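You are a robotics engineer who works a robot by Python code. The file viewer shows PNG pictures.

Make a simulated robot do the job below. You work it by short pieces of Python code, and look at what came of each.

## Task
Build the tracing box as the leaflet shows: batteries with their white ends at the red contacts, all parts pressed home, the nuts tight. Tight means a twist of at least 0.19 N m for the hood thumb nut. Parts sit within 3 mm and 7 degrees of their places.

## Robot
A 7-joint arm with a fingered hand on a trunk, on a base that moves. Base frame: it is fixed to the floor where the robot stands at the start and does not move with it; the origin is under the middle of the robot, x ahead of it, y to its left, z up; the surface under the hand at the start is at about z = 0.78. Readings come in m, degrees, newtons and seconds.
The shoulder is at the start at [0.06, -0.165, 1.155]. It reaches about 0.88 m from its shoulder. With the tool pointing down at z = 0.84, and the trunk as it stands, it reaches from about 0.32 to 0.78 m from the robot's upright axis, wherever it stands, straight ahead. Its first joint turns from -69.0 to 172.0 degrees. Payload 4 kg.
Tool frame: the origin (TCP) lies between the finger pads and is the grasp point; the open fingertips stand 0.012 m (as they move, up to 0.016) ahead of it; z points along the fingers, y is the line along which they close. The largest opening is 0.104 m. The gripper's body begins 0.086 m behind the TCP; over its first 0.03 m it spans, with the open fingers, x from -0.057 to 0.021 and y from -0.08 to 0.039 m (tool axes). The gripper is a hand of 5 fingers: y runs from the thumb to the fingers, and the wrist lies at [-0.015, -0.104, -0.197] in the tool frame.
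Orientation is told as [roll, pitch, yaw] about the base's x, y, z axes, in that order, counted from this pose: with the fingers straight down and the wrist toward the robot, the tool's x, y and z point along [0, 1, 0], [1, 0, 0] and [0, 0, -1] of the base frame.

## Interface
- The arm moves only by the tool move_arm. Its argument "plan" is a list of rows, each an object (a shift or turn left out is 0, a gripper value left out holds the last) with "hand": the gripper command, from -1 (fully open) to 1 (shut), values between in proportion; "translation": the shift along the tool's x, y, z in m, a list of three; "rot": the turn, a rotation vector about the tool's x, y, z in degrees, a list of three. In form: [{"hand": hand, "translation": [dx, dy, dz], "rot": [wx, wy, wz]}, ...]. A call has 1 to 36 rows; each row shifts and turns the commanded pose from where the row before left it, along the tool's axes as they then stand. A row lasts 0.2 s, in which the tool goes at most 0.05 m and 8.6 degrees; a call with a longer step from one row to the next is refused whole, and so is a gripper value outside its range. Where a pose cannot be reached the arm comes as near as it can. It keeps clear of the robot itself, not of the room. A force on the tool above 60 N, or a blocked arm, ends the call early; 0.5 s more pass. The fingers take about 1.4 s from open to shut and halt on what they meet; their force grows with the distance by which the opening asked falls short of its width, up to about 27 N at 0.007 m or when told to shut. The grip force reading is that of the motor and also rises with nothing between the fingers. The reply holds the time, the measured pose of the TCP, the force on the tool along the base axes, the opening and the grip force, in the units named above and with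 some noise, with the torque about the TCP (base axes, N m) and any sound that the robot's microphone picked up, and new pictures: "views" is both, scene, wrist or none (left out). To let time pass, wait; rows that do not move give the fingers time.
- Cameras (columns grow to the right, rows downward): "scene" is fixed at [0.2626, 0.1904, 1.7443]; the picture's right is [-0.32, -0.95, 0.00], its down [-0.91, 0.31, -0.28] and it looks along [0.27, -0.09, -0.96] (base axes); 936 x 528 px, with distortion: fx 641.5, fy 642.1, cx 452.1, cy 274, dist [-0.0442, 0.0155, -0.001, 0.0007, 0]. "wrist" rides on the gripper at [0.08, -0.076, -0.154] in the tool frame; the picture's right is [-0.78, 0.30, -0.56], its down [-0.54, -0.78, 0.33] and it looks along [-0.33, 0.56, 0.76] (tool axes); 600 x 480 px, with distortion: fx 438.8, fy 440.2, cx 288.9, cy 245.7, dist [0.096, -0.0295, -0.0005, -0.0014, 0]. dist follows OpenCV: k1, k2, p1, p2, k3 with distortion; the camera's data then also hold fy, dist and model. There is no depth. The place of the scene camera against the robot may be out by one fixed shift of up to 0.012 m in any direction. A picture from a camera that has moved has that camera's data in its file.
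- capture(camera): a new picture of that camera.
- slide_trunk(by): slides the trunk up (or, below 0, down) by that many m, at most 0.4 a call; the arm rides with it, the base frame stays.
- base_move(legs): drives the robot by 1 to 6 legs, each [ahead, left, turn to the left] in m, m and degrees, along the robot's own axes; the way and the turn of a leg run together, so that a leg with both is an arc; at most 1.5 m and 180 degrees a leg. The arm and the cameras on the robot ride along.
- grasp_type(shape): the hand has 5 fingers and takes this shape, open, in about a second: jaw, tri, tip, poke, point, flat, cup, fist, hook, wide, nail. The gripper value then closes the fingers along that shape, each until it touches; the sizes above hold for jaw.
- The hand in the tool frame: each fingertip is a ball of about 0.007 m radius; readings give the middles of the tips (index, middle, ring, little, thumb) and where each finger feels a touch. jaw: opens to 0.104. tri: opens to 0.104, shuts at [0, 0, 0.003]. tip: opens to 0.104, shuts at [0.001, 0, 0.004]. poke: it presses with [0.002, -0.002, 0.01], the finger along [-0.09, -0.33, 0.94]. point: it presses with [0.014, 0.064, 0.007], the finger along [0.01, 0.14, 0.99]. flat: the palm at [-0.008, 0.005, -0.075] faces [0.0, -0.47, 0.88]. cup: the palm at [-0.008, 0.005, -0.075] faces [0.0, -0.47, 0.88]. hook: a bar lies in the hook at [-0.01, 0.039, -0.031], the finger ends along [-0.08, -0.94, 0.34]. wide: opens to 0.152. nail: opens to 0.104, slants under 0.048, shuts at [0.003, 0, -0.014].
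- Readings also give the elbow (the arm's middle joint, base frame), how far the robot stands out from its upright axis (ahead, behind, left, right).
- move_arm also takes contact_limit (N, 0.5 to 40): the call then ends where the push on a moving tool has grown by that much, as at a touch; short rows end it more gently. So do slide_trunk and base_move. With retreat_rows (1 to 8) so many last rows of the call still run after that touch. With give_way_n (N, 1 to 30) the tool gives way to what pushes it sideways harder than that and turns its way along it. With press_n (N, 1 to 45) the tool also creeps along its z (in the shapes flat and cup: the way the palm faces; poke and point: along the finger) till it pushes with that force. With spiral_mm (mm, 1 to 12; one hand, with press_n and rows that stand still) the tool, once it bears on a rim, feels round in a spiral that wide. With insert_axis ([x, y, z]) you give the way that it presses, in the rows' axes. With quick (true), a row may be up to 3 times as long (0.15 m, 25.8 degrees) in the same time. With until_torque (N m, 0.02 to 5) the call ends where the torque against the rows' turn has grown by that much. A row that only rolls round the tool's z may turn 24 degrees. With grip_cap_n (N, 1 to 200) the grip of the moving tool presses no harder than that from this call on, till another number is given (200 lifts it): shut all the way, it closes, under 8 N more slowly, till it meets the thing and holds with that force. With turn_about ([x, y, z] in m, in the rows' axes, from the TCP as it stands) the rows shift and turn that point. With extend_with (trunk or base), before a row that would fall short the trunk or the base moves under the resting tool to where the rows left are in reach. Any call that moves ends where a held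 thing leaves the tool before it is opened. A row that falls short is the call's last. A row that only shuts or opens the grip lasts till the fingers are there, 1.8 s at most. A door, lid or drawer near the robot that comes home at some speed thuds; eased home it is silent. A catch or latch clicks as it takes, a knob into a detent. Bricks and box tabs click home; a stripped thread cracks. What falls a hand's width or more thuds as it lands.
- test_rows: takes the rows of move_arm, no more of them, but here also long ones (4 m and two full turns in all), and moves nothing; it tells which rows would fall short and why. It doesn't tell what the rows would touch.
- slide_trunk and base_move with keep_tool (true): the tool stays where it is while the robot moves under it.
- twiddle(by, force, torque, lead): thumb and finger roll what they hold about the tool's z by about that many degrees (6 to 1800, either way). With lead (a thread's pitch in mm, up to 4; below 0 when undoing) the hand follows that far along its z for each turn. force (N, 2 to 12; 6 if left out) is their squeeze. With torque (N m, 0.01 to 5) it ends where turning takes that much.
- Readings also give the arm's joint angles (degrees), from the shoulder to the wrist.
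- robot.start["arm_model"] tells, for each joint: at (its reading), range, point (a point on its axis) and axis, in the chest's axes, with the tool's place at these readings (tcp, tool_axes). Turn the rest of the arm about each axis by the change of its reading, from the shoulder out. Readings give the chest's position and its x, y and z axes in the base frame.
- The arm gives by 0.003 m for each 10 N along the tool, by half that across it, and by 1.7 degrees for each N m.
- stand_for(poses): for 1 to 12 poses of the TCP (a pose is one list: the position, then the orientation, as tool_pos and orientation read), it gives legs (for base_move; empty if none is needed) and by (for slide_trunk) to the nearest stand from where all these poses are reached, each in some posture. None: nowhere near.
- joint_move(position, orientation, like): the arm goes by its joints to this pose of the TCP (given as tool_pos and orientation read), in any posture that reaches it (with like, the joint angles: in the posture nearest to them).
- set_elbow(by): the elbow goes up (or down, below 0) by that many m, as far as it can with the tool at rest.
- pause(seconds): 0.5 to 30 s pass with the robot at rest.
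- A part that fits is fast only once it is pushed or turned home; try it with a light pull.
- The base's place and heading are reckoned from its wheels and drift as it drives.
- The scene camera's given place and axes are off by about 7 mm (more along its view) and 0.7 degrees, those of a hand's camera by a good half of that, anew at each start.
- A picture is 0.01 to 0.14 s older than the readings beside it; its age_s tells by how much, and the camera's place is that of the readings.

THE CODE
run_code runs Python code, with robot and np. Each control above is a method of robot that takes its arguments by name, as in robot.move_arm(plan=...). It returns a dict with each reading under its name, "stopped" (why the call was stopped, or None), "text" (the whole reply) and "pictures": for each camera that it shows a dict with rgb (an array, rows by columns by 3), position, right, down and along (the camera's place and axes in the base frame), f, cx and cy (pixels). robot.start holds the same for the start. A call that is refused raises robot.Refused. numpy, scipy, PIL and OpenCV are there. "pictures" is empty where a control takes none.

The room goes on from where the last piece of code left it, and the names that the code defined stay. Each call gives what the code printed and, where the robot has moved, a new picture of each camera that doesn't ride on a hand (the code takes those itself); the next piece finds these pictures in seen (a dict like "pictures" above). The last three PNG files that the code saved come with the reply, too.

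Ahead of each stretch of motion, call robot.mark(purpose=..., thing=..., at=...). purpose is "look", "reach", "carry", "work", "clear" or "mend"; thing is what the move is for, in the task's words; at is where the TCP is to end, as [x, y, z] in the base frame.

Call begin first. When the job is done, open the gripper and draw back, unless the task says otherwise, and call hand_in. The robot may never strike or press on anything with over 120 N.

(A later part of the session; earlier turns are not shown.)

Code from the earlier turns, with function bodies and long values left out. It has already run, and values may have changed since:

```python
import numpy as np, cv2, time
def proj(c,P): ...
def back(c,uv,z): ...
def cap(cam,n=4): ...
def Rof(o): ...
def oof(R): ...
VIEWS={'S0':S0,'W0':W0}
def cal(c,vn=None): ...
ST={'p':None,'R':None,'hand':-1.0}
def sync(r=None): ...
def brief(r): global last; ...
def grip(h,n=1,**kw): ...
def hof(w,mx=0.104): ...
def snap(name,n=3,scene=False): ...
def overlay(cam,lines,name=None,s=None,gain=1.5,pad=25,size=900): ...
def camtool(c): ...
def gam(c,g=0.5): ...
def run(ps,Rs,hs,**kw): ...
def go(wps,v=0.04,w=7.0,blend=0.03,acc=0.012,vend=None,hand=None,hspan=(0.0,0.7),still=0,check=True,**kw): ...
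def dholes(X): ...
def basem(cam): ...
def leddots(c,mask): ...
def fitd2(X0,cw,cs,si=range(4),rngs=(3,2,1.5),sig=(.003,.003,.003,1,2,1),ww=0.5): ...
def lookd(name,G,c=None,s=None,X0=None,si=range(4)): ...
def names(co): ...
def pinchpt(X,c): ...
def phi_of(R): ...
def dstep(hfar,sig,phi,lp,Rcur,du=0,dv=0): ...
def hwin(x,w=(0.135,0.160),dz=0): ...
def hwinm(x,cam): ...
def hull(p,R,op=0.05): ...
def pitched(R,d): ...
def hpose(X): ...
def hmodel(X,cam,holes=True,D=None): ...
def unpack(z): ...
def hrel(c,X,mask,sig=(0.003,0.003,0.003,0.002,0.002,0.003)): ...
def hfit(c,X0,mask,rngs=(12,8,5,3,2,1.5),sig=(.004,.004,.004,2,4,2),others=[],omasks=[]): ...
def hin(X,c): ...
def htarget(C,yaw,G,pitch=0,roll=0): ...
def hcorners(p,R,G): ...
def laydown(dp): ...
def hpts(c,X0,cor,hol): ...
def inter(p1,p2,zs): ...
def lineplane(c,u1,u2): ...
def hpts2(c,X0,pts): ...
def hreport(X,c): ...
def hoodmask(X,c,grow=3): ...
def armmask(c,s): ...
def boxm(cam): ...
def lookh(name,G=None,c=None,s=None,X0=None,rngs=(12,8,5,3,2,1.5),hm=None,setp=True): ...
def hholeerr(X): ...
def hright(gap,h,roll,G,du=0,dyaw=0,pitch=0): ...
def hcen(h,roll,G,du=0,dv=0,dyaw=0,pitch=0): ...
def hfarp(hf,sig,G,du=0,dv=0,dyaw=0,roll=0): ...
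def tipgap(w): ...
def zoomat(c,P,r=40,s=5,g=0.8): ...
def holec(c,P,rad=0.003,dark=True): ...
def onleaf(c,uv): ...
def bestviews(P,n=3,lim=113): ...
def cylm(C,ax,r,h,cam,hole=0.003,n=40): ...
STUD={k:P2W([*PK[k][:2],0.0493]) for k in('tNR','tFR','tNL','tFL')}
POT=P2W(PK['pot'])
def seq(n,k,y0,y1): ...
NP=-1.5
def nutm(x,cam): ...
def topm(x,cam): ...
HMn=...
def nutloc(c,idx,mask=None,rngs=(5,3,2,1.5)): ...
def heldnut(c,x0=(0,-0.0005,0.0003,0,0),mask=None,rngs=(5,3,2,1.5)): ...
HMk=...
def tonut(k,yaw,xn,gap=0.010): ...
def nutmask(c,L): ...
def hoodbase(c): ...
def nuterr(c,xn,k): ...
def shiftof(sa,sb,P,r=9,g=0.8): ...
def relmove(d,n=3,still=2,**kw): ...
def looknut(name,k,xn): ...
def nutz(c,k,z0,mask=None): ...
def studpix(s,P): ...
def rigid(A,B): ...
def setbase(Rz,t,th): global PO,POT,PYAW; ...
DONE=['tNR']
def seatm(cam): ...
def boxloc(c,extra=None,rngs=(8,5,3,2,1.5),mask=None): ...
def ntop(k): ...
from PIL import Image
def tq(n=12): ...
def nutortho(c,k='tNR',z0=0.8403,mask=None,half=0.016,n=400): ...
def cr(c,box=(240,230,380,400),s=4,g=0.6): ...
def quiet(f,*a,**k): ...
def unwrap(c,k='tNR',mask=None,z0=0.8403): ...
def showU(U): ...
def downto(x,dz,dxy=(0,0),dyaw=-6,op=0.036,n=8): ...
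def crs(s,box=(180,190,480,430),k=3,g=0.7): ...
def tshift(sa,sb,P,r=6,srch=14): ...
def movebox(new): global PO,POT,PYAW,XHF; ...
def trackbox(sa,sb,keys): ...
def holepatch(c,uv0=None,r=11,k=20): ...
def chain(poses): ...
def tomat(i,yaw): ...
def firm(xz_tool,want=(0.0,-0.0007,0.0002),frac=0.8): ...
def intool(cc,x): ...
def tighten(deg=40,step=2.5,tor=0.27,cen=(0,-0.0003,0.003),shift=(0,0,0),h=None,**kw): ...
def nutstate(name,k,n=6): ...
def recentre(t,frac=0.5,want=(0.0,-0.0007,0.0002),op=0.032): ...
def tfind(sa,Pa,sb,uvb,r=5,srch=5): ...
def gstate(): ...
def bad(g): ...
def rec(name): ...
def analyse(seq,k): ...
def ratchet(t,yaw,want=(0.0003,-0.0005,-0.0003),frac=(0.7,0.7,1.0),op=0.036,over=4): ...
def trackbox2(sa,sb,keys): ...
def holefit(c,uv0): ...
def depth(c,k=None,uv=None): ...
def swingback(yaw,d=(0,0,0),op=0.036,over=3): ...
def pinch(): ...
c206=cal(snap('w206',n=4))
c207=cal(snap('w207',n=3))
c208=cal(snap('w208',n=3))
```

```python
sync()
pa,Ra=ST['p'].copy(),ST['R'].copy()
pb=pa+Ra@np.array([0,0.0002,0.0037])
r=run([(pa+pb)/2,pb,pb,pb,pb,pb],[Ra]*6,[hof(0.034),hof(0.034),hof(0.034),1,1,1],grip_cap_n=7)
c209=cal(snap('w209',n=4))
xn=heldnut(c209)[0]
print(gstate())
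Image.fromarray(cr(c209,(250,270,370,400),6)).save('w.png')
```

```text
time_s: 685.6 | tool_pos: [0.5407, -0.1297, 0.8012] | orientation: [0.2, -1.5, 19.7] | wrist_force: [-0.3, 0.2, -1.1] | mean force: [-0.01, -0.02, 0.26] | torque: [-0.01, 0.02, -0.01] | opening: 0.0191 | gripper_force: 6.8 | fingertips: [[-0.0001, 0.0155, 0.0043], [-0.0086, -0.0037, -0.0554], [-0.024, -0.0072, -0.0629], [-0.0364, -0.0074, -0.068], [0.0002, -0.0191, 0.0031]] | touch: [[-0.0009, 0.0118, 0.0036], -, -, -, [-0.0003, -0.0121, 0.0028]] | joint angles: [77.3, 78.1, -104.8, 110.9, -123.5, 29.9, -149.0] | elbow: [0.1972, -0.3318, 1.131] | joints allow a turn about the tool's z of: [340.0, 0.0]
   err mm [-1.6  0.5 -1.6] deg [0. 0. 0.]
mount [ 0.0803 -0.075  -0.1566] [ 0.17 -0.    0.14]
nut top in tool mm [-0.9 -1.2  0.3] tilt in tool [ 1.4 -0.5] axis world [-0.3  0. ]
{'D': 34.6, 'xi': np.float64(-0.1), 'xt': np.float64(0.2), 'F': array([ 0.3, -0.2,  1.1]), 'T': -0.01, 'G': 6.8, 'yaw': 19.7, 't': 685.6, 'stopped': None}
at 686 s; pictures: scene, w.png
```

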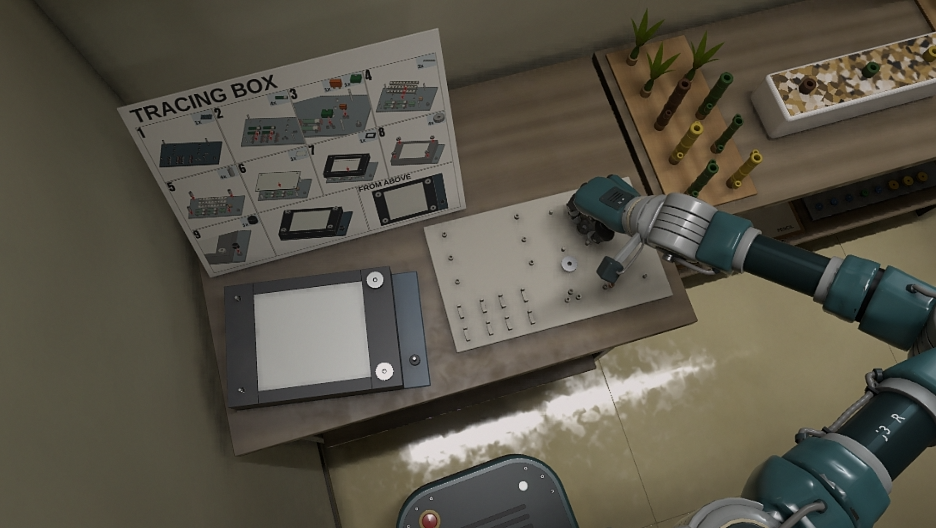

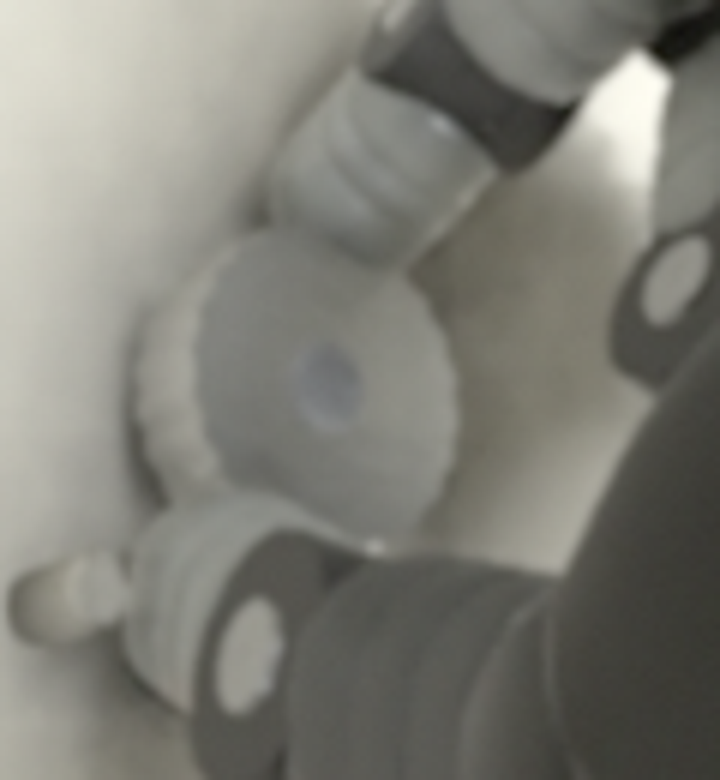

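```python
def tonut2(k,yaw,xn,gap=0.010):
    sync(); pa,Ra=ST['p'].copy(),ST['R'].copy(); y0=oof(Ra)[2]
    Rb=Rof([0,NP,yaw])
    t=STUD[k]+[0,0,gap+0.012]-Rb@np.array(xn[:3])
    robot.mark(purpose='carry',thing='thumb nut',at=[float(v) for v in t-[0,0,gap+0.006]])
    def at(y,z,f):
        g=(y-pa[1])/(t[1]-pa[1]); return (np.array([max(pa[0]+(t[0]-pa[0])*g,0.475 if y<0.2 else 0),y,z]),Rof([0,NP,y0+(yaw-y0)*f]))
    wps=[(pa+[0,0,0.035],Ra),at(0.06,0.872,0.25),at(t[1]-0.03,0.872,0.97),(t+[0,0,0.008],Rb),(t,Rb)]
    return go(wps,v=0.04,blend=0.025,still=2)
r=tonut2('tFL',60,xn)
o=looknut('w210','tFL',xn)
xn=[v for v in o if isinstance(v,np.ndarray) and v.shape==(5,)][0]
```

```text
time_s: 690.1 | tool_pos: [0.5994, 0.4108, 0.861] | orientation: [-0.3, -1.4, 60.1] | wrist_force: [0.5, 0.2, 0.2] | mean force: [0.33, -0.11, -0.53] | torque: [-0.02, -0.01, -0.01] | opening: 0.0191 | gripper_force: 7.5 | fingertips: [[-0.0001, 0.0155, 0.0043], [-0.0078, -0.0028, -0.0575], [-0.0249, -0.0054, -0.065], [-0.037, -0.0048, -0.07], [0.001, -0.0186, 0.0028]] | touch: [[-0.001, 0.012, 0.0038], -, -, -, [0.0008, -0.013, 0.0026]] | joint angles: [83.5, 0.6, -98.8, 73.6, -106.9, 42.9, -159.7] | elbow: [0.4475, 0.0146, 1.1151] | joints allow a turn about the tool's z of: [90.0, 0.0]
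   err mm [1.  0.3 0.3] deg [-0.24 -0.21  0.09]
mount [ 0.0803 -0.0759 -0.1546] [-0.04  0.04 -0.08]
nut top in tool mm [-1.1 -0.7  1.2] tilt in tool [0.6 1. ] axis world [ 0.2 -1. ]
epnp n 75 med 0.13 mm [-1.5  2.3  0.3] deg [0.03 0.   0.19] {}
tool [0.5979 0.4129 0.8618] [0.5994, 0.4108, 0.861]
nut bottom - stud top mm [-0.5  2.7 10.7]
at 690 s; pictures: scene, a.png
```

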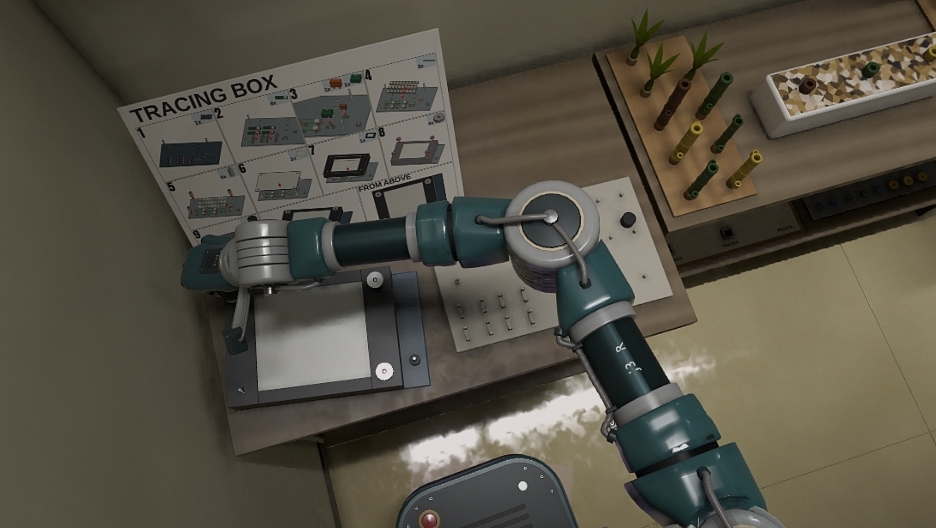

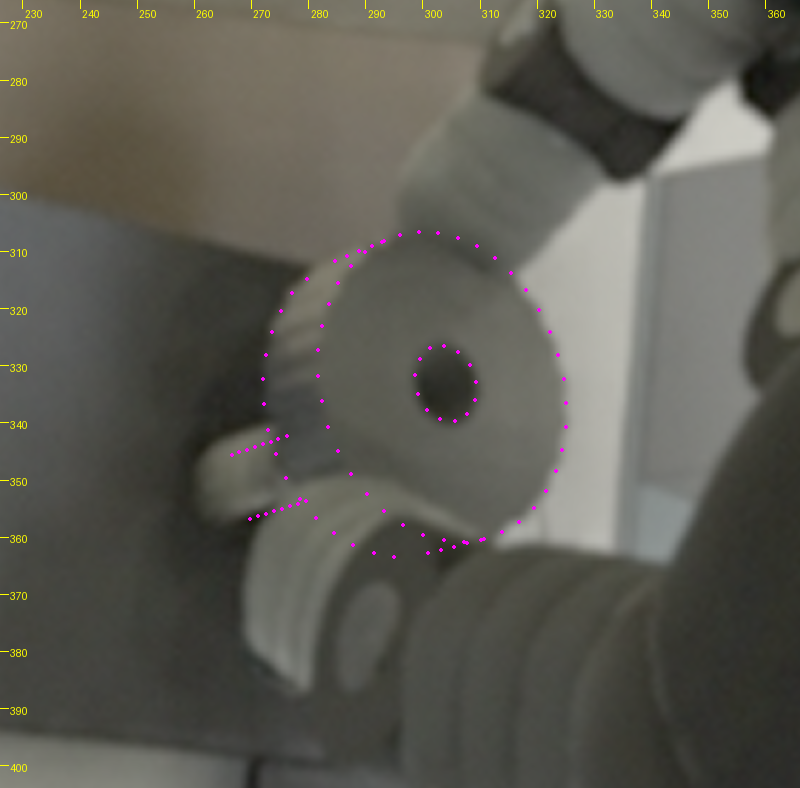

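```python
c210=[v for v in o if isinstance(v,dict)][0]
im=Image.fromarray(np.clip(gam(c210,0.7)['rgb'],0,255).astype(np.uint8)).resize((1200,960))
from PIL import ImageDraw
dr=ImageDraw.Draw(im)
for y,col in [(0.47,'red'),(0.49,'yellow'),(0.51,'cyan')]:
    P=np.c_[np.linspace(0.4,0.72,33),np.full(33,y),np.full(33,0.785)]
    for u,v in proj(c210,P)*2+0.5: dr.ellipse([u-2,v-2,u+2,v+2],fill=col)
im.save('w.png')
```

```text
at 690 s; pictures: w.png
```

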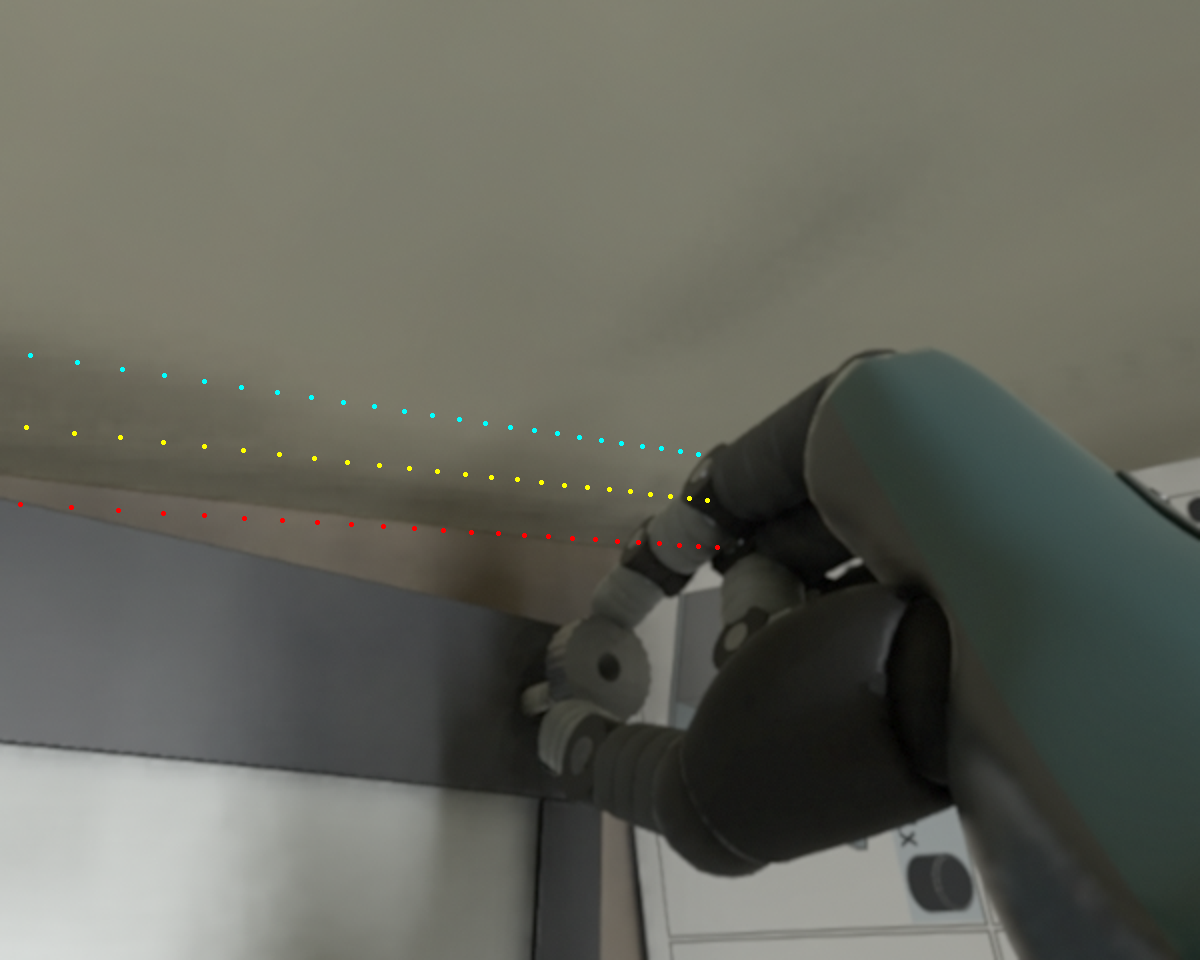

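```python
r=relmove([0.0002,-0.0015,-0.0078],n=3,still=1)
o=looknut('w211','tFL',xn)
s211=cal(cap('scene',4))
im=np.clip(gam(s211,0.6)['rgb'],0,255).astype(np.uint8)
Image.fromarray(im).crop((220,400,420,528)).resize((1200,768),Image.BICUBIC).save('o.png')
```

```text
time_s: 691.0 | tool_pos: [0.598, 0.4115, 0.8526] | orientation: [-0.2, -1.4, 60.2] | wrist_force: [0.6, 0.0, 0.0] | torque: [-0.01, 0.02, -0.01] | opening: 0.0192 | gripper_force: 6.6 | fingertips: [[-0.0001, 0.0155, 0.0043], [-0.0078, -0.0028, -0.0575], [-0.0249, -0.0054, -0.065], [-0.037, -0.0048, -0.07], [0.001, -0.0186, 0.0028]] | touch: [[-0.0008, 0.0124, 0.004], -, -, -, [-0.0003, -0.0131, 0.0029]] | joint angles: [82.8, 0.6, -99.3, 73.5, -107.8, 42.2, -159.3] | elbow: [0.4491, 0.0135, 1.1096] | joints allow a turn about the tool's z of: [90.0, 0.0]
   err mm [-1.6  2.2 -0.6] deg [0.05 0.09 0.1 ]
mount [ 0.0792 -0.0771 -0.1539] [-0.05  0.03 -0.01]
nut top in tool mm [-0.6 -1.   0.3] tilt in tool [1.8 1.2] axis world [ 1.  -0.1]
epnp n 70 med 0.13 mm [-1.   1.4  1. ] deg [ 0.   -0.04  0.24] {}
tool [0.5973 0.4111 0.8532] [0.598, 0.4115, 0.8526]
nut bottom - stud top mm [-1.3  1.   2.3]
at 691 s; pictures: scene, a.png, o.png
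```

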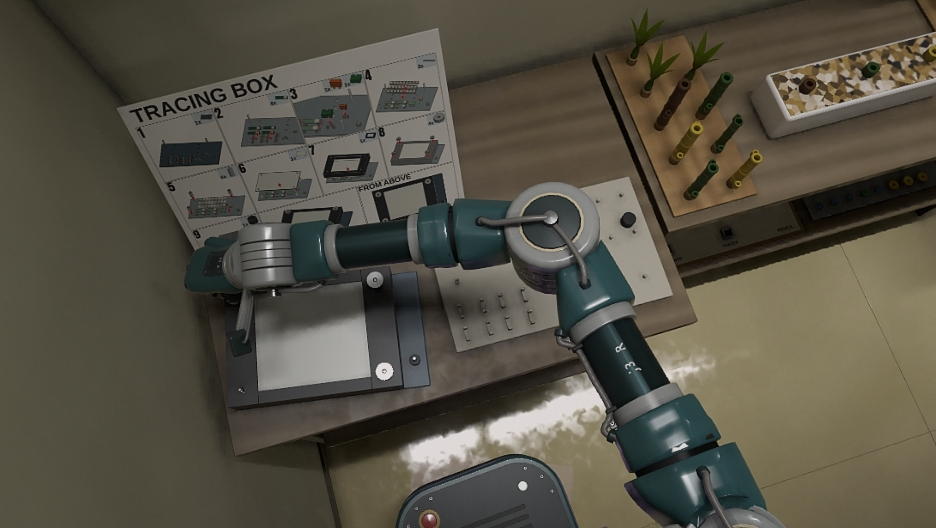

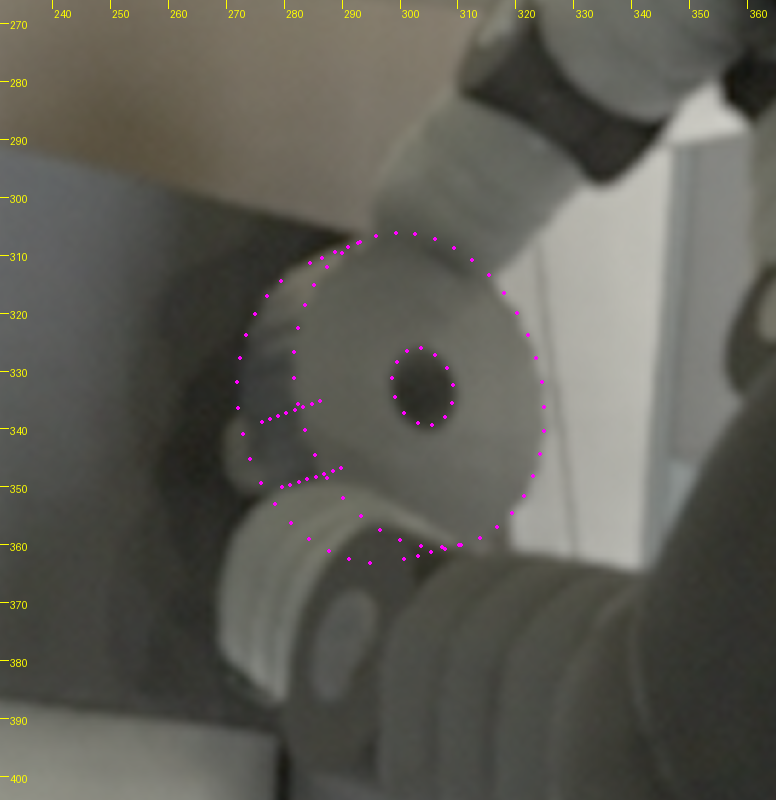

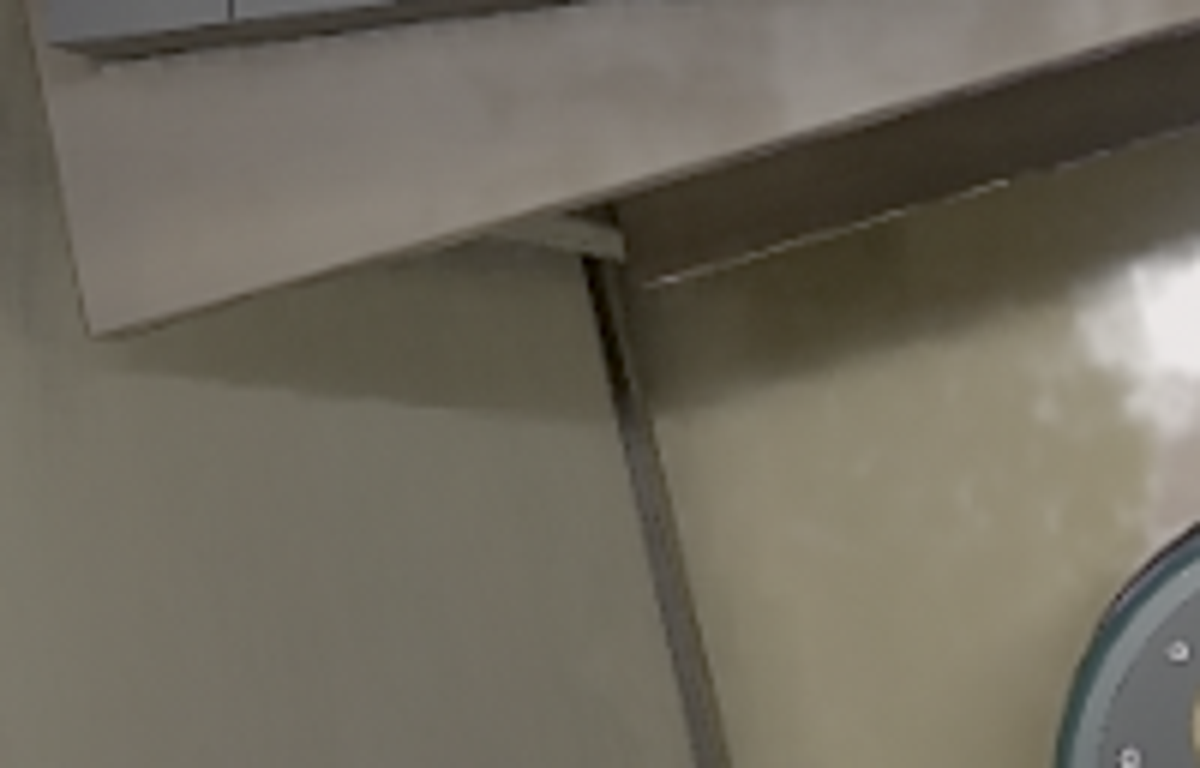

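```python
for uv,z in [((341.7,527.5),0),((327.5,466.7),0),((335.7,527.5),0.08),((322.8,466.7),0.08),((335.7,527.5),0.06),((335.7,527.5),0.10)]:
    print(uv,z,back(s211,np.array([uv]),z)[0].round(3))
sync()
pa,Ra=ST['p'].copy(),ST['R'].copy()
dx,dy=0.0011,-0.0004
ps=[pa+[dx,dy,-0.001],pa+[dx,dy,-0.003],pa+[dx,dy,-0.0055],pa+[dx,dy,-0.0078],pa+[dx,dy,-0.0095]]
r=run(ps,[Ra]*5,[1]*5,contact_limit=2.5)
o=looknut('w212','tFL',xn)
```

```text
(341.7, 527.5) 0 [0.221 0.506 0.   ]
(327.5, 466.7) 0 [0.378 0.498 0.   ]
(335.7, 527.5) 0.08 [0.228 0.506 0.08 ]
(322.8, 466.7) 0.08 [0.376 0.495 0.08 ]
(335.7, 527.5) 0.06 [0.228 0.509 0.06 ]
(335.7, 527.5) 0.1 [0.229 0.502 0.1  ]
time_s: 692.9 | tool_pos: [0.5966, 0.4092, 0.845] | orientation: [-0.3, -1.4, 60.0] | wrist_force: [-0.3, -0.4, 2.3] | torque: [0.0, 0.0, 0.01] | opening: 0.0193 | gripper_force: 6.5 | fingertips: [[-0.0003, 0.0159, 0.0036], [-0.0078, -0.0028, -0.0575], [-0.0252, -0.0051, -0.0657], [-0.035, -0.0049, -0.0697], [0.0004, -0.0155, 0.003]] | touch: [[0.0, 0.0117, 0.0036], -, -, -, [0.0001, -0.0115, 0.0022]] | joint angles: [82.1, 0.5, -99.7, 73.2, -108.3, 41.6, -159.2] | elbow: [0.4455, 0.0123, 1.108] | joints allow a turn about the tool's z of: [90.0, 0.0] | stopped in row 5: the force on the tool changed by as much as was asked; the commanded pose now lies on the row's line, as far along as the tool got
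   err mm [-2.5 -1.9  1.9] deg [-0.05 -0.09 -0.2 ]
mount [ 0.08   -0.0742 -0.1543] [ 0.07 -0.03 -0.08]
nut top in tool mm [-0.9 -1.2 -0.9] tilt in tool [ 1.4 -0.2] axis world [-0.4  0.2]
epnp n 67 med 0.12 mm [-1.7  0.5  0.4] deg [ 0.   -0.04  0.26] {}
tool [0.5959 0.4112 0.8455] [0.5966, 0.4092, 0.845]
nut bottom - stud top mm [-2.   0.8 -4.7]
at 693 s; pictures: scene, a.png
```

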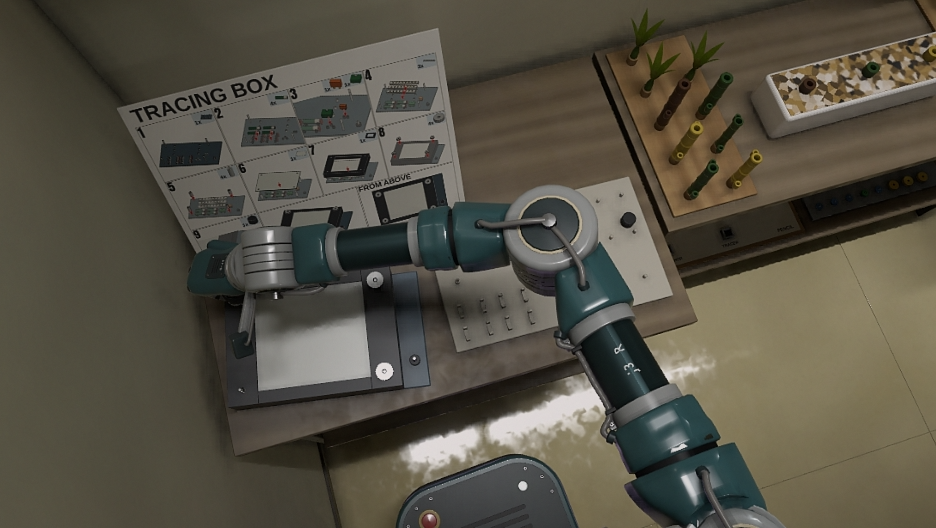

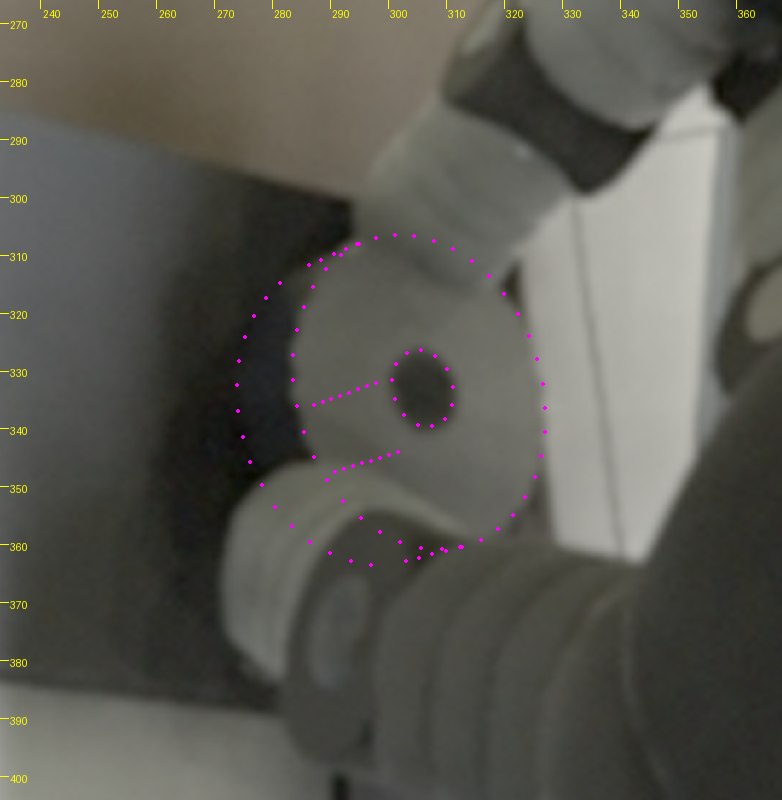

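```python
robot.mark(purpose='work',thing='thumb nut',at=[float(v) for v in ntop('tFL')])
DONE.append('tFL')
c212=[v for v in o if isinstance(v,dict)][0]
cc,xz0=nutz(c212,'tFL',0.8443,mask=HMk)
r=robot.twiddle(by=720,force=6,lead=1.2,torque=0.05); brief(r); sync(r); ST['hand']=hof(0.028)
c213=cal(snap('w213',n=6))
heldnut(c213,x0=(0,-0.001,0.0005,0,0))
cc,xz=nutz(c213,'tFL',0.8416,mask=HMk)
```

```text
epnp n 67 med 0.13 mm [-0.1  0.1  0.1] deg [-0.   -0.02  0.05] {}
tool [0.5958 0.4113 0.8456] [0.5966, 0.4092, 0.845]
nut top over hood mm 15.06 xy [-0.2  0.7] in tool [-3.  -0.1  2.3]
time_s: 729.0 | tool_pos: [0.5973, 0.4099, 0.8426] | orientation: [-0.3, -1.4, 60.0] | wrist_force: [-0.4, -0.4, -0.5] | torque: [0.0, 0.01, 0.01] | opening: 0.0246 | gripper_force: 0.0 | fingertips: [[0.0075, 0.0179, 0.0042], [-0.0088, -0.0037, -0.0511], [-0.025, -0.006, -0.0582], [-0.036, -0.0076, -0.0648], [-0.0091, -0.0198, 0.0036]] | joint angles: [81.9, 0.4, -99.8, 73.0, -108.4, 41.4, -159.3] | elbow: [0.447, 0.0126, 1.107] | fingers rolled: 722.0 | strokes: 18
mount [ 0.0791 -0.0748 -0.1543] [ 0.08 -0.13 -0.13]
nut top in tool mm [-0.8 -1.8 -0.6] tilt in tool [ 1.  -2.5] axis world [-2.6  1. ]
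epnp n 66 med 0.13 mm [-1.9  1.   0.6] deg [ 0.01 -0.04  0.22] {}
tool [0.5965 0.4115 0.8431] [0.5973, 0.4099, 0.8426]
nut top over hood mm 12.44 xy [-0.2  0.7] in tool [-2.6 -0.7  2.4]
at 729 s; pictures: scene, a.png
```

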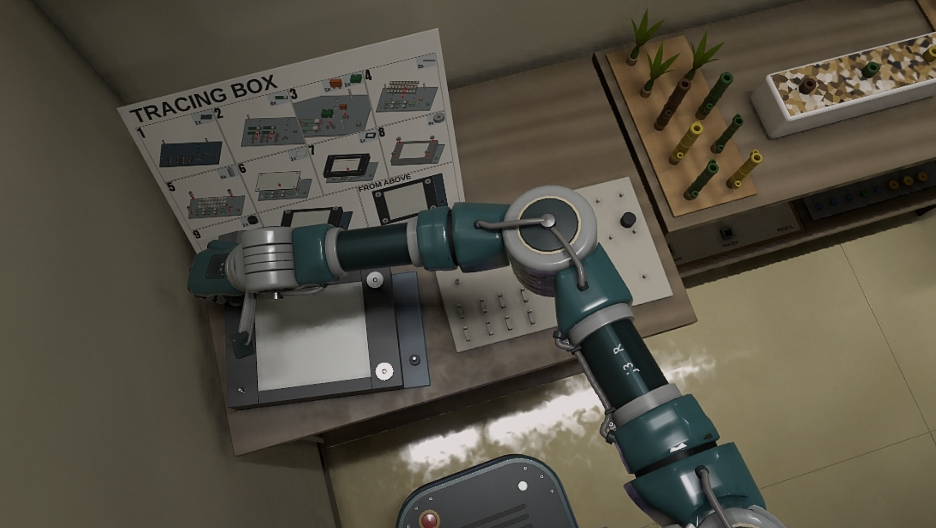

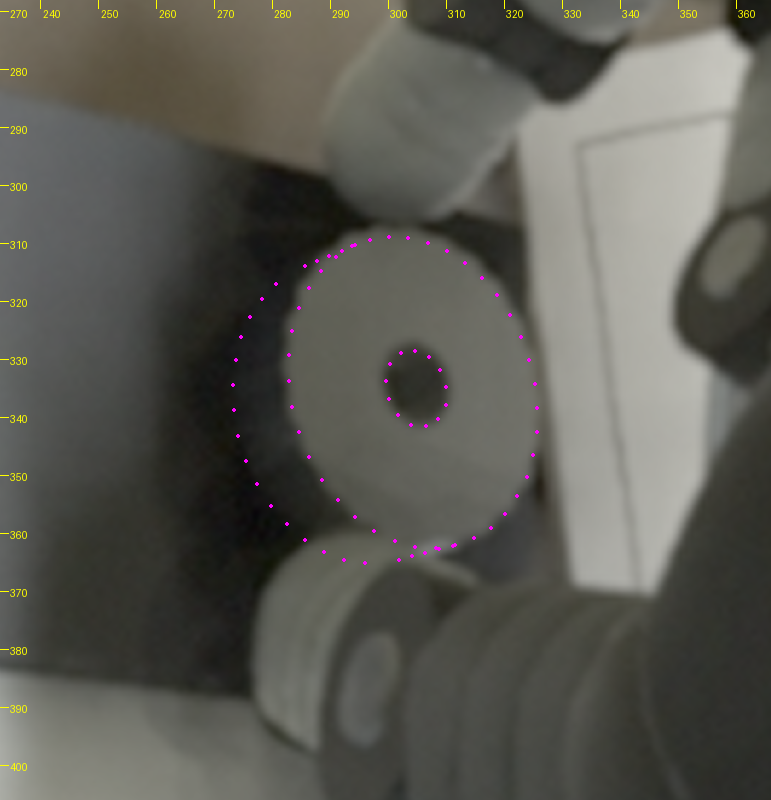

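```python
import inspect
robot.mark(purpose='work',thing='thumb nut',at=[float(v) for v in STUD['tFL']+[0,0,0.002]])
r=robot.twiddle(by=480,force=8,lead=0.8,torque=0.05)
brief(r); sync(r); print(r['text'][:700])
c,t=nutstate('w212','tFL'); print(gstate())
```

```text
time_s: 749.8 | tool_pos: [0.5965, 0.4105, 0.8418] | orientation: [-0.3, -1.4, 60.0] | wrist_force: [0.9, 0.4, -0.4] | mean force: [-1.02, -1.96, 0.11] | torque: [0.01, 0.01, 0.02] | opening: 0.0295 | gripper_force: 0.0 | fingertips: [[0.0001, 0.0215, 0.003], [-0.0081, -0.0024, -0.0507], [-0.0252, -0.0063, -0.058], [-0.0366, -0.0064, -0.0648], [0.0012, -0.0218, 0.0041]] | joint angles: [81.8, 0.4, -99.9, 72.9, -108.5, 41.4, -159.3] | elbow: [0.4451, 0.0136, 1.1047] | fingers rolled: 365.0 | strokes: 9 | stopped: the twist at the wrist rose to the torque asked for
time_s: 749.8
tool_pos: [0.5965, 0.4105, 0.8418]
orientation: [-0.3, -1.4, 60.0]
wrist_force: [0.9, 0.4, -0.4]
mean force: [-1.02, -1.96, 0.11]
torque: [0.01, 0.01, 0.02]
opening: 0.0295
gripper_force: 0.0
shape: tip
fingertips: [[0.0001, 0.0215, 0.003], [-0.0081, -0.0024, -0.0507], [-0.0252, -0.0063, -0.058], [-0.0366, -0.0064, -0.0648], [0.0012, -0.0218, 0.0041]]
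joint angles: [81.8, 0.4, -99.9, 72.9, -108.5, 41.4, -159.3]
elbow: [0.4451, 0.0136, 1.1047]
trunk travel left (down, up): [-0.652, 0.258]
robot x, y, heading: [0.0456, 0.1587, 0.3]
stands out: [0.613, 0.24, 0.295, 0.24]
chest position: [0.0527, 0.1601, 1.1572]
chest axes: [[1.0, 0.0019, -0.0032], [-0.0019, 1.0, 0.0004], [0.0032, 
mount [ 0.0786 -0.0751 -0.1546] [ 0.09 -0.02 -0.19]
epnp n 67 med 0.13 mm [-2.   1.1  0.6] deg [ 0.01 -0.03  0.19] {}
tool [0.5963 0.4117 0.8428] [0.5965, 0.4105, 0.8418]
nut top over hood mm 11.24 xy [-0.2  0.5] in tool [-3.  -0.9  3.3]
phase 6.904428213317871 amp 0.008330144865545097 [0.59849567 0.40950949 0.83951676]
T about nut 0.017 F tool [-0.6  0.8  0.4] G 0.0 stopped the twist at the wrist rose to the torque asked for
{'D': 43.3, 'xi': np.float64(0.1), 'xt': np.float64(1.2), 'F': array([-0.6,  0.8,  0.4]), 'T': 0.02, 'G': 0.0, 'yaw': 60.0, 't': 749.8, 'stopped': 'the twist at the wrist rose to the torque asked for'}
at 750 s; pictures: scene, a.png, o.png
```

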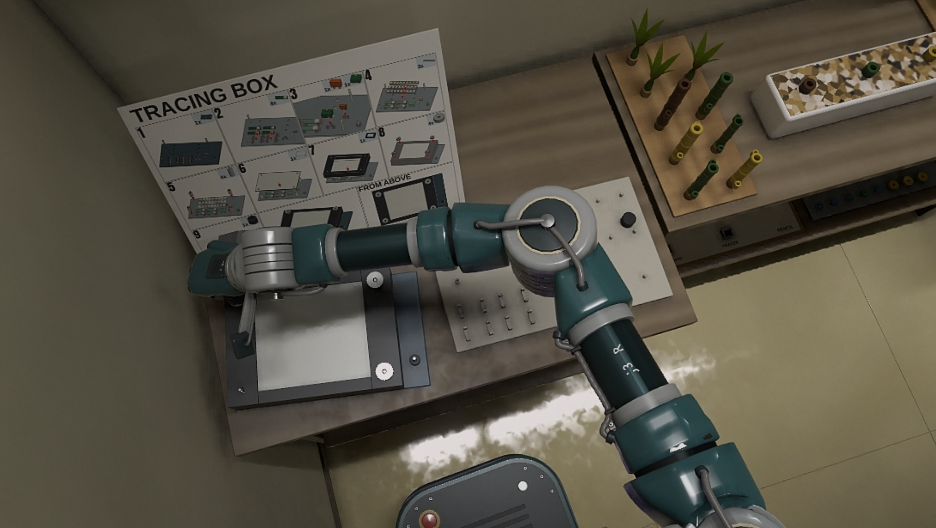

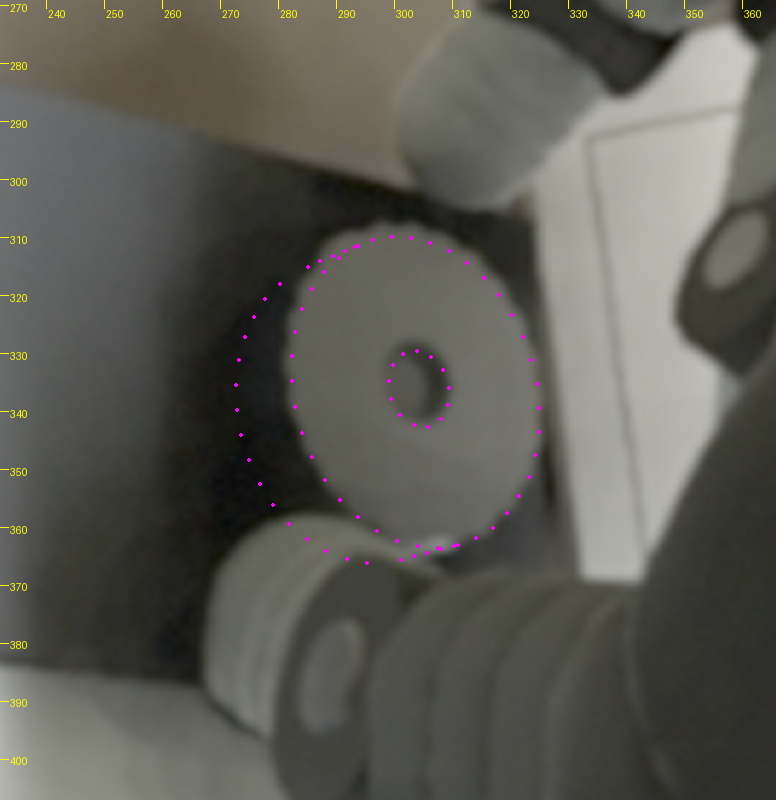

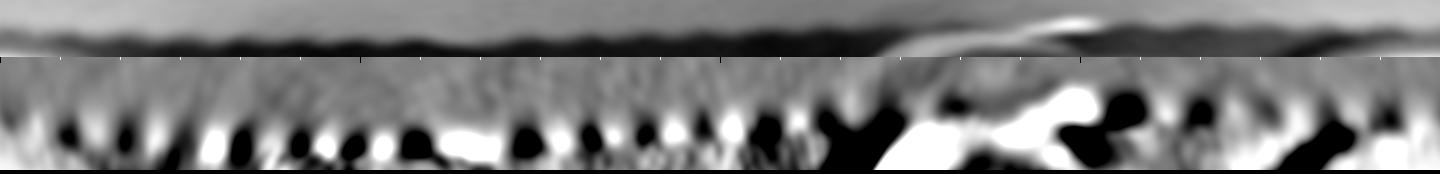

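```python
c=cal(snap('w213',n=8))
x,L=heldnut(c,(-0.001,-0.0015,0.0005,0,0))
overlay(gam(c,0.55),L,'a.png',gain=1.2,size=800,pad=40)
p,R=camtool(c); print(p,R@x[:3]+p, last['tool_pos'])
print(STUD)
```

```text
mount [ 0.0786 -0.0751 -0.1546] [ 0.09 -0.02 -0.19]
nut top in tool mm [ 0.1 -2.7 -1.3] tilt in tool [1.  0.2] axis world [-0.3 -0.2]
[0.59820665 0.41058908 0.84224722] [0.59680672 0.4082976  0.84348184] [0.5965, 0.4105, 0.8418]
{'tNR': array([0.42205314, 0.23571683, 0.83837245]), 'tFR': array([0.55536937, 0.2072257 , 0.83837245]), 'tNL': array([0.46576414, 0.43741163, 0.83837245]), 'tFL': array([0.59864779, 0.40902045, 0.83837245])}
at 750 s; pictures: a.png
```

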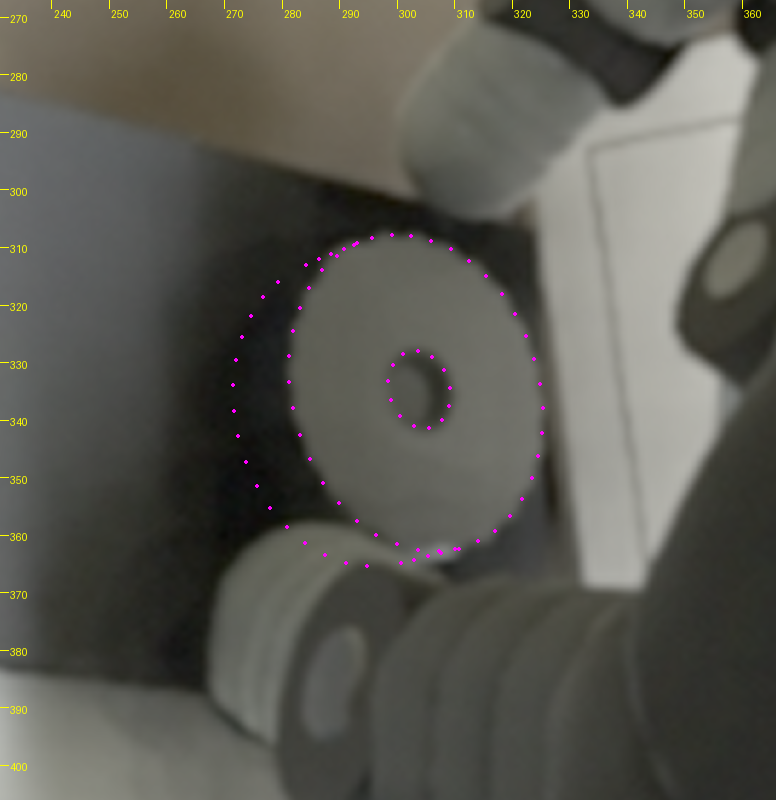

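```python
for nme in ['w197','w198','w199','w200','w201','w202','w203','w204','w205','w206','w210','w211','w212','w213']:
    c=cal(VIEWS[nme]); rd=VIEWS[nme]['read']
    try:
        x,L=quiet(heldnut,c,(-0.0005,-0.001,0.0005,0,0))
        uv=proj(c,np.array([camtool(c)[0]+camtool(c)[1]@x[:3]]))[0]
        print(nme,(x[:3]*1000).round(1),x[3:].round(1),uv.round(1),rd.get('tool_pos'),rd.get('orientation'),rd.get('gripper_force'), 'nutz by reading %.1f'%(rd['tool_pos'][2]*1000-840.2))
    except Exception as e: print(nme,e, type(rd))
```

```text
w197 [ 0.6 -1.7 -0.4] [ 2.5 -0.9] [302.5 332.6] [0.5556, 0.2088, 0.8418] [0.3, -1.6, 37.9] 6.3 nutz by reading 1.6
w198 [ 1.2 -1.8 -1.4] [1.1 0.4] [302.7 331.8] [0.5554, 0.2086, 0.8417] [0.3, -1.6, 37.9] 26.8 nutz by reading 1.5
w199 [-0.2 -0.4  0.9] [ 1.2 -2. ] [303.  331.3] [0.5554, 0.209, 0.8421] [0.3, -1.8, 13.9] 27.4 nutz by reading 1.9
w200 [ 1.1 -0.7  0.4] [ 1.6 -2. ] [301.2 330.4] [0.5556, 0.2069, 0.8431] [0.7, -1.7, -7.2] 26.8 nutz by reading 2.9
w201 [ 1.3 -0.8  0.4] [ 1.4 -1.6] [300.7 330.4] [0.5556, 0.2067, 0.8432] [0.4, -1.6, -7.4] 27.3 nutz by reading 3.0
w202 [ 1.2 -0.4 -0.2] [1.1 0.2] [302.  329.4] [0.5553, 0.2061, 0.8435] [-0.2, -1.7, 38.3] 0.0 nutz by reading 3.3
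w203 [ 1.3 -1.2 -1. ] [1.2 0.6] [302.3 330.5] [0.5554, 0.2061, 0.8431] [-0.2, -1.7, 38.2] 26.9 nutz by reading 2.9
w204 [0.6 0.4 0.1] [ 0.2 -0.8] [303.  328.7] [0.5559, 0.2072, 0.8433] [0.1, -1.0, 37.5] 0.0 nutz by reading 3.1
w205 [0.9 1.  0.5] [ 1.  -1.3] [302.4 327.3] [0.5549, 0.2055, 0.8409] [0.1, -1.0, 37.4] 27.1 nutz by reading 0.7
w206 [ 0.8  1.5 -0.8] [-0.1 -1.2] [304.5 325.9] [0.5545, 0.207, 0.8413] [-0.1, -1.0, 6.0] 0.0 nutz by reading 1.1
w210 [-1.2 -0.7  1.3] [0.3 1.1] [304.  333.1] [0.5994, 0.4108, 0.861] [-0.3, -1.4, 60.1] 7.5 nutz by reading 20.8
w211 [-0.5 -1.   0.3] [1.6 1.3] [304.  332.7] [0.598, 0.4115, 0.8526] [-0.2, -1.4, 60.2] 6.6 nutz by reading 12.4
w212 [ 0.1 -2.7 -1.3] [1.  0.3] [303.9 334.6] [0.5965, 0.4105, 0.8418] [-0.3, -1.4, 60.0] 0.0 nutz by reading 1.6
w213 [ 0.1 -2.6 -1.3] [1.  0.2] [303.9 334.6] [0.5965, 0.4105, 0.8418] [-0.3, -1.4, 60.0] 0.0 nutz by reading 1.6
at 750 s; pictures: none, as the robot has not moved
```

```python
sync()
R=ST['R'].copy()
r=relmove(R@np.array([-0.0007,-0.0012,0]),n=1,still=1)
c=cal(snap('w214',n=4)); x,L=heldnut(c,(-0.0005,-0.001,0.0005,0,0)); p,R=camtool(c); print(proj(c,np.array([p+R@x[:3]])))
print(depth(c,uv=proj(c,np.array([p+R@x[:3]]))[0]))
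```

```text
time_s: 750.5 | tool_pos: [0.5979, 0.4082, 0.8416] | orientation: [-0.3, -1.4, 60.2] | wrist_force: [0.0, 0.5, -0.4] | torque: [0.0, 0.0, 0.0] | opening: 0.0272 | gripper_force: 0.0 | fingertips: [[0.0006, 0.0222, 0.005], [-0.0087, -0.0037, -0.0479], [-0.0236, -0.0061, -0.0559], [-0.0358, -0.0081, -0.0619], [-0.0005, -0.0236, 0.0039]] | joint angles: [81.8, 0.7, -100.0, 73.4, -108.6, 41.3, -159.1] | elbow: [0.4484, 0.009, 1.1056] | joints allow a turn about the tool's z of: [90.0, 0.0]
   err mm [ 1.4 -0.9 -0.2] deg [-0.   0.   0.2]
mount [ 0.0814 -0.0765 -0.1541] [-0.11 -0.    0.07]
nut top in tool mm [ 0.1 -0.6 -1.5] tilt in tool [ 1.9 -1.3] axis world [-1.1  1.3]
[[305.30404258 330.3820759 ]]
[-2.11  0.76  2.24  5.64  6.73  0.67]
at 751 s; pictures: scene
```

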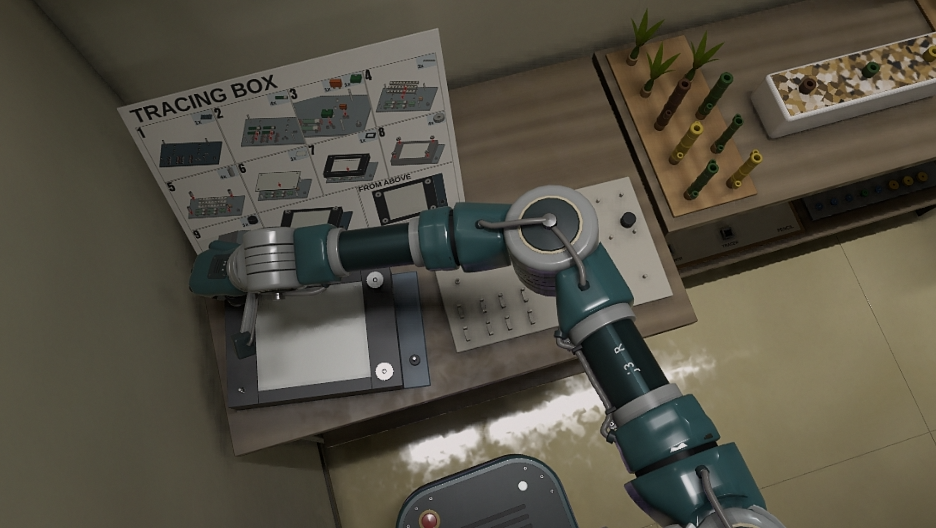

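```python
def atz(c,x,z):
    p,R=camtool(c); o=R.T@(c['position']-p); d=x[:3]-o
    return (o+d*(z-o[2])/d[2])*1000
for nme in ['w197','w198','w203','w205','w212','w214']:
    c=cal(VIEWS[nme]); x,L=quiet(heldnut,c,(-0.0005,-0.001,0.0005,0,0)); p,R=camtool(c)
    print(nme,'cam tool',p.round(4),'z by cam %.1f'%(p[2]*1000-840.2),[atz(c,x,z).round(1).tolist() for z in (0.0,0.0015,p[2]-0.8402)])
```

```text
w197 cam tool [0.5554 0.2077 0.843 ] z by cam 2.8 [[0.3, -1.5, 0.0], [-0.5, -0.8, 1.5], [-1.3, -0.1, 2.8]]
w198 cam tool [0.5552 0.2076 0.8429] z by cam 2.7 [[0.4, -1.1, 0.0], [-0.4, -0.4, 1.5], [-1.1, 0.2, 2.7]]
w203 cam tool [0.5554 0.2063 0.8428] z by cam 2.6 [[0.7, -0.7, 0.0], [-0.1, 0.1, 1.5], [-0.7, 0.6, 2.6]]
w205 cam tool [0.5548 0.207  0.842 ] z by cam 1.8 [[1.2, 0.7, 0.0], [0.3, 1.5, 1.5], [0.2, 1.7, 1.8]]
w212 cam tool [0.5982 0.4106 0.8422] z by cam 2.0 [[-0.7, -2.0, 0.0], [-1.5, -1.3, 1.5], [-1.8, -1.0, 2.0]]
w214 cam tool [0.5964 0.4078 0.8414] z by cam 1.2 [[-0.7, 0.2, 0.0], [-1.6, 1.0, 1.5], [-1.4, 0.8, 1.2]]
at 751 s; pictures: none, as the robot has not moved
```

```python
sync(); pa,Ra=ST['p'].copy(),ST['R'].copy()
d=Ra@np.array([-0.0012,0.0006,0])+[0,0,0.0002]
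ys=[63,66,66]
r=run([pa+d*f for f in (0.6,1,1)],[Rof([0,NP,y]) for y in ys],[None]*3,contact_limit=4)
c=cal(snap('w215',n=4)); x,L=heldnut(c,(-0.0005,-0.001,0.0005,0,0)); p,R=camtool(c); print(p.round(4),atz(c,x,p[2]-0.8402).round(1))
s215=cal(cap('scene',8))
```

```text
time_s: 751.3 | tool_pos: [0.5984, 0.4086, 0.8416] | orientation: [-0.1, -1.8, 65.8] | wrist_force: [-0.8, -0.3, -0.2] | torque: [0.01, -0.01, 0.0] | opening: 0.0272 | gripper_force: 0.0 | fingertips: [[0.0006, 0.0222, 0.005], [-0.0087, -0.0042, -0.047], [-0.0236, -0.0061, -0.0559], [-0.0358, -0.0081, -0.0619], [-0.0005, -0.0236, 0.0039]] | joint angles: [81.0, 0.8, -98.6, 71.0, -101.8, 40.4, -171.1] | elbow: [0.4442, 0.0104, 1.1006] | joints allow a turn about the tool's z of: [100.0, 0.0]
   err mm [-0.8  0.5 -0.2] deg [ 0.23 -0.21 -0.2 ]
mount [ 0.0805 -0.075  -0.1543] [-0.07  0.13 -0.03]
nut top in tool mm [ 1.6 -1.4 -0.4] tilt in tool [ 1.7 -1. ] axis world [-1.2  0.4]
[0.5988 0.4092 0.8418] [ 0.5 -0.4  1.6]
at 751 s; pictures: scene
```

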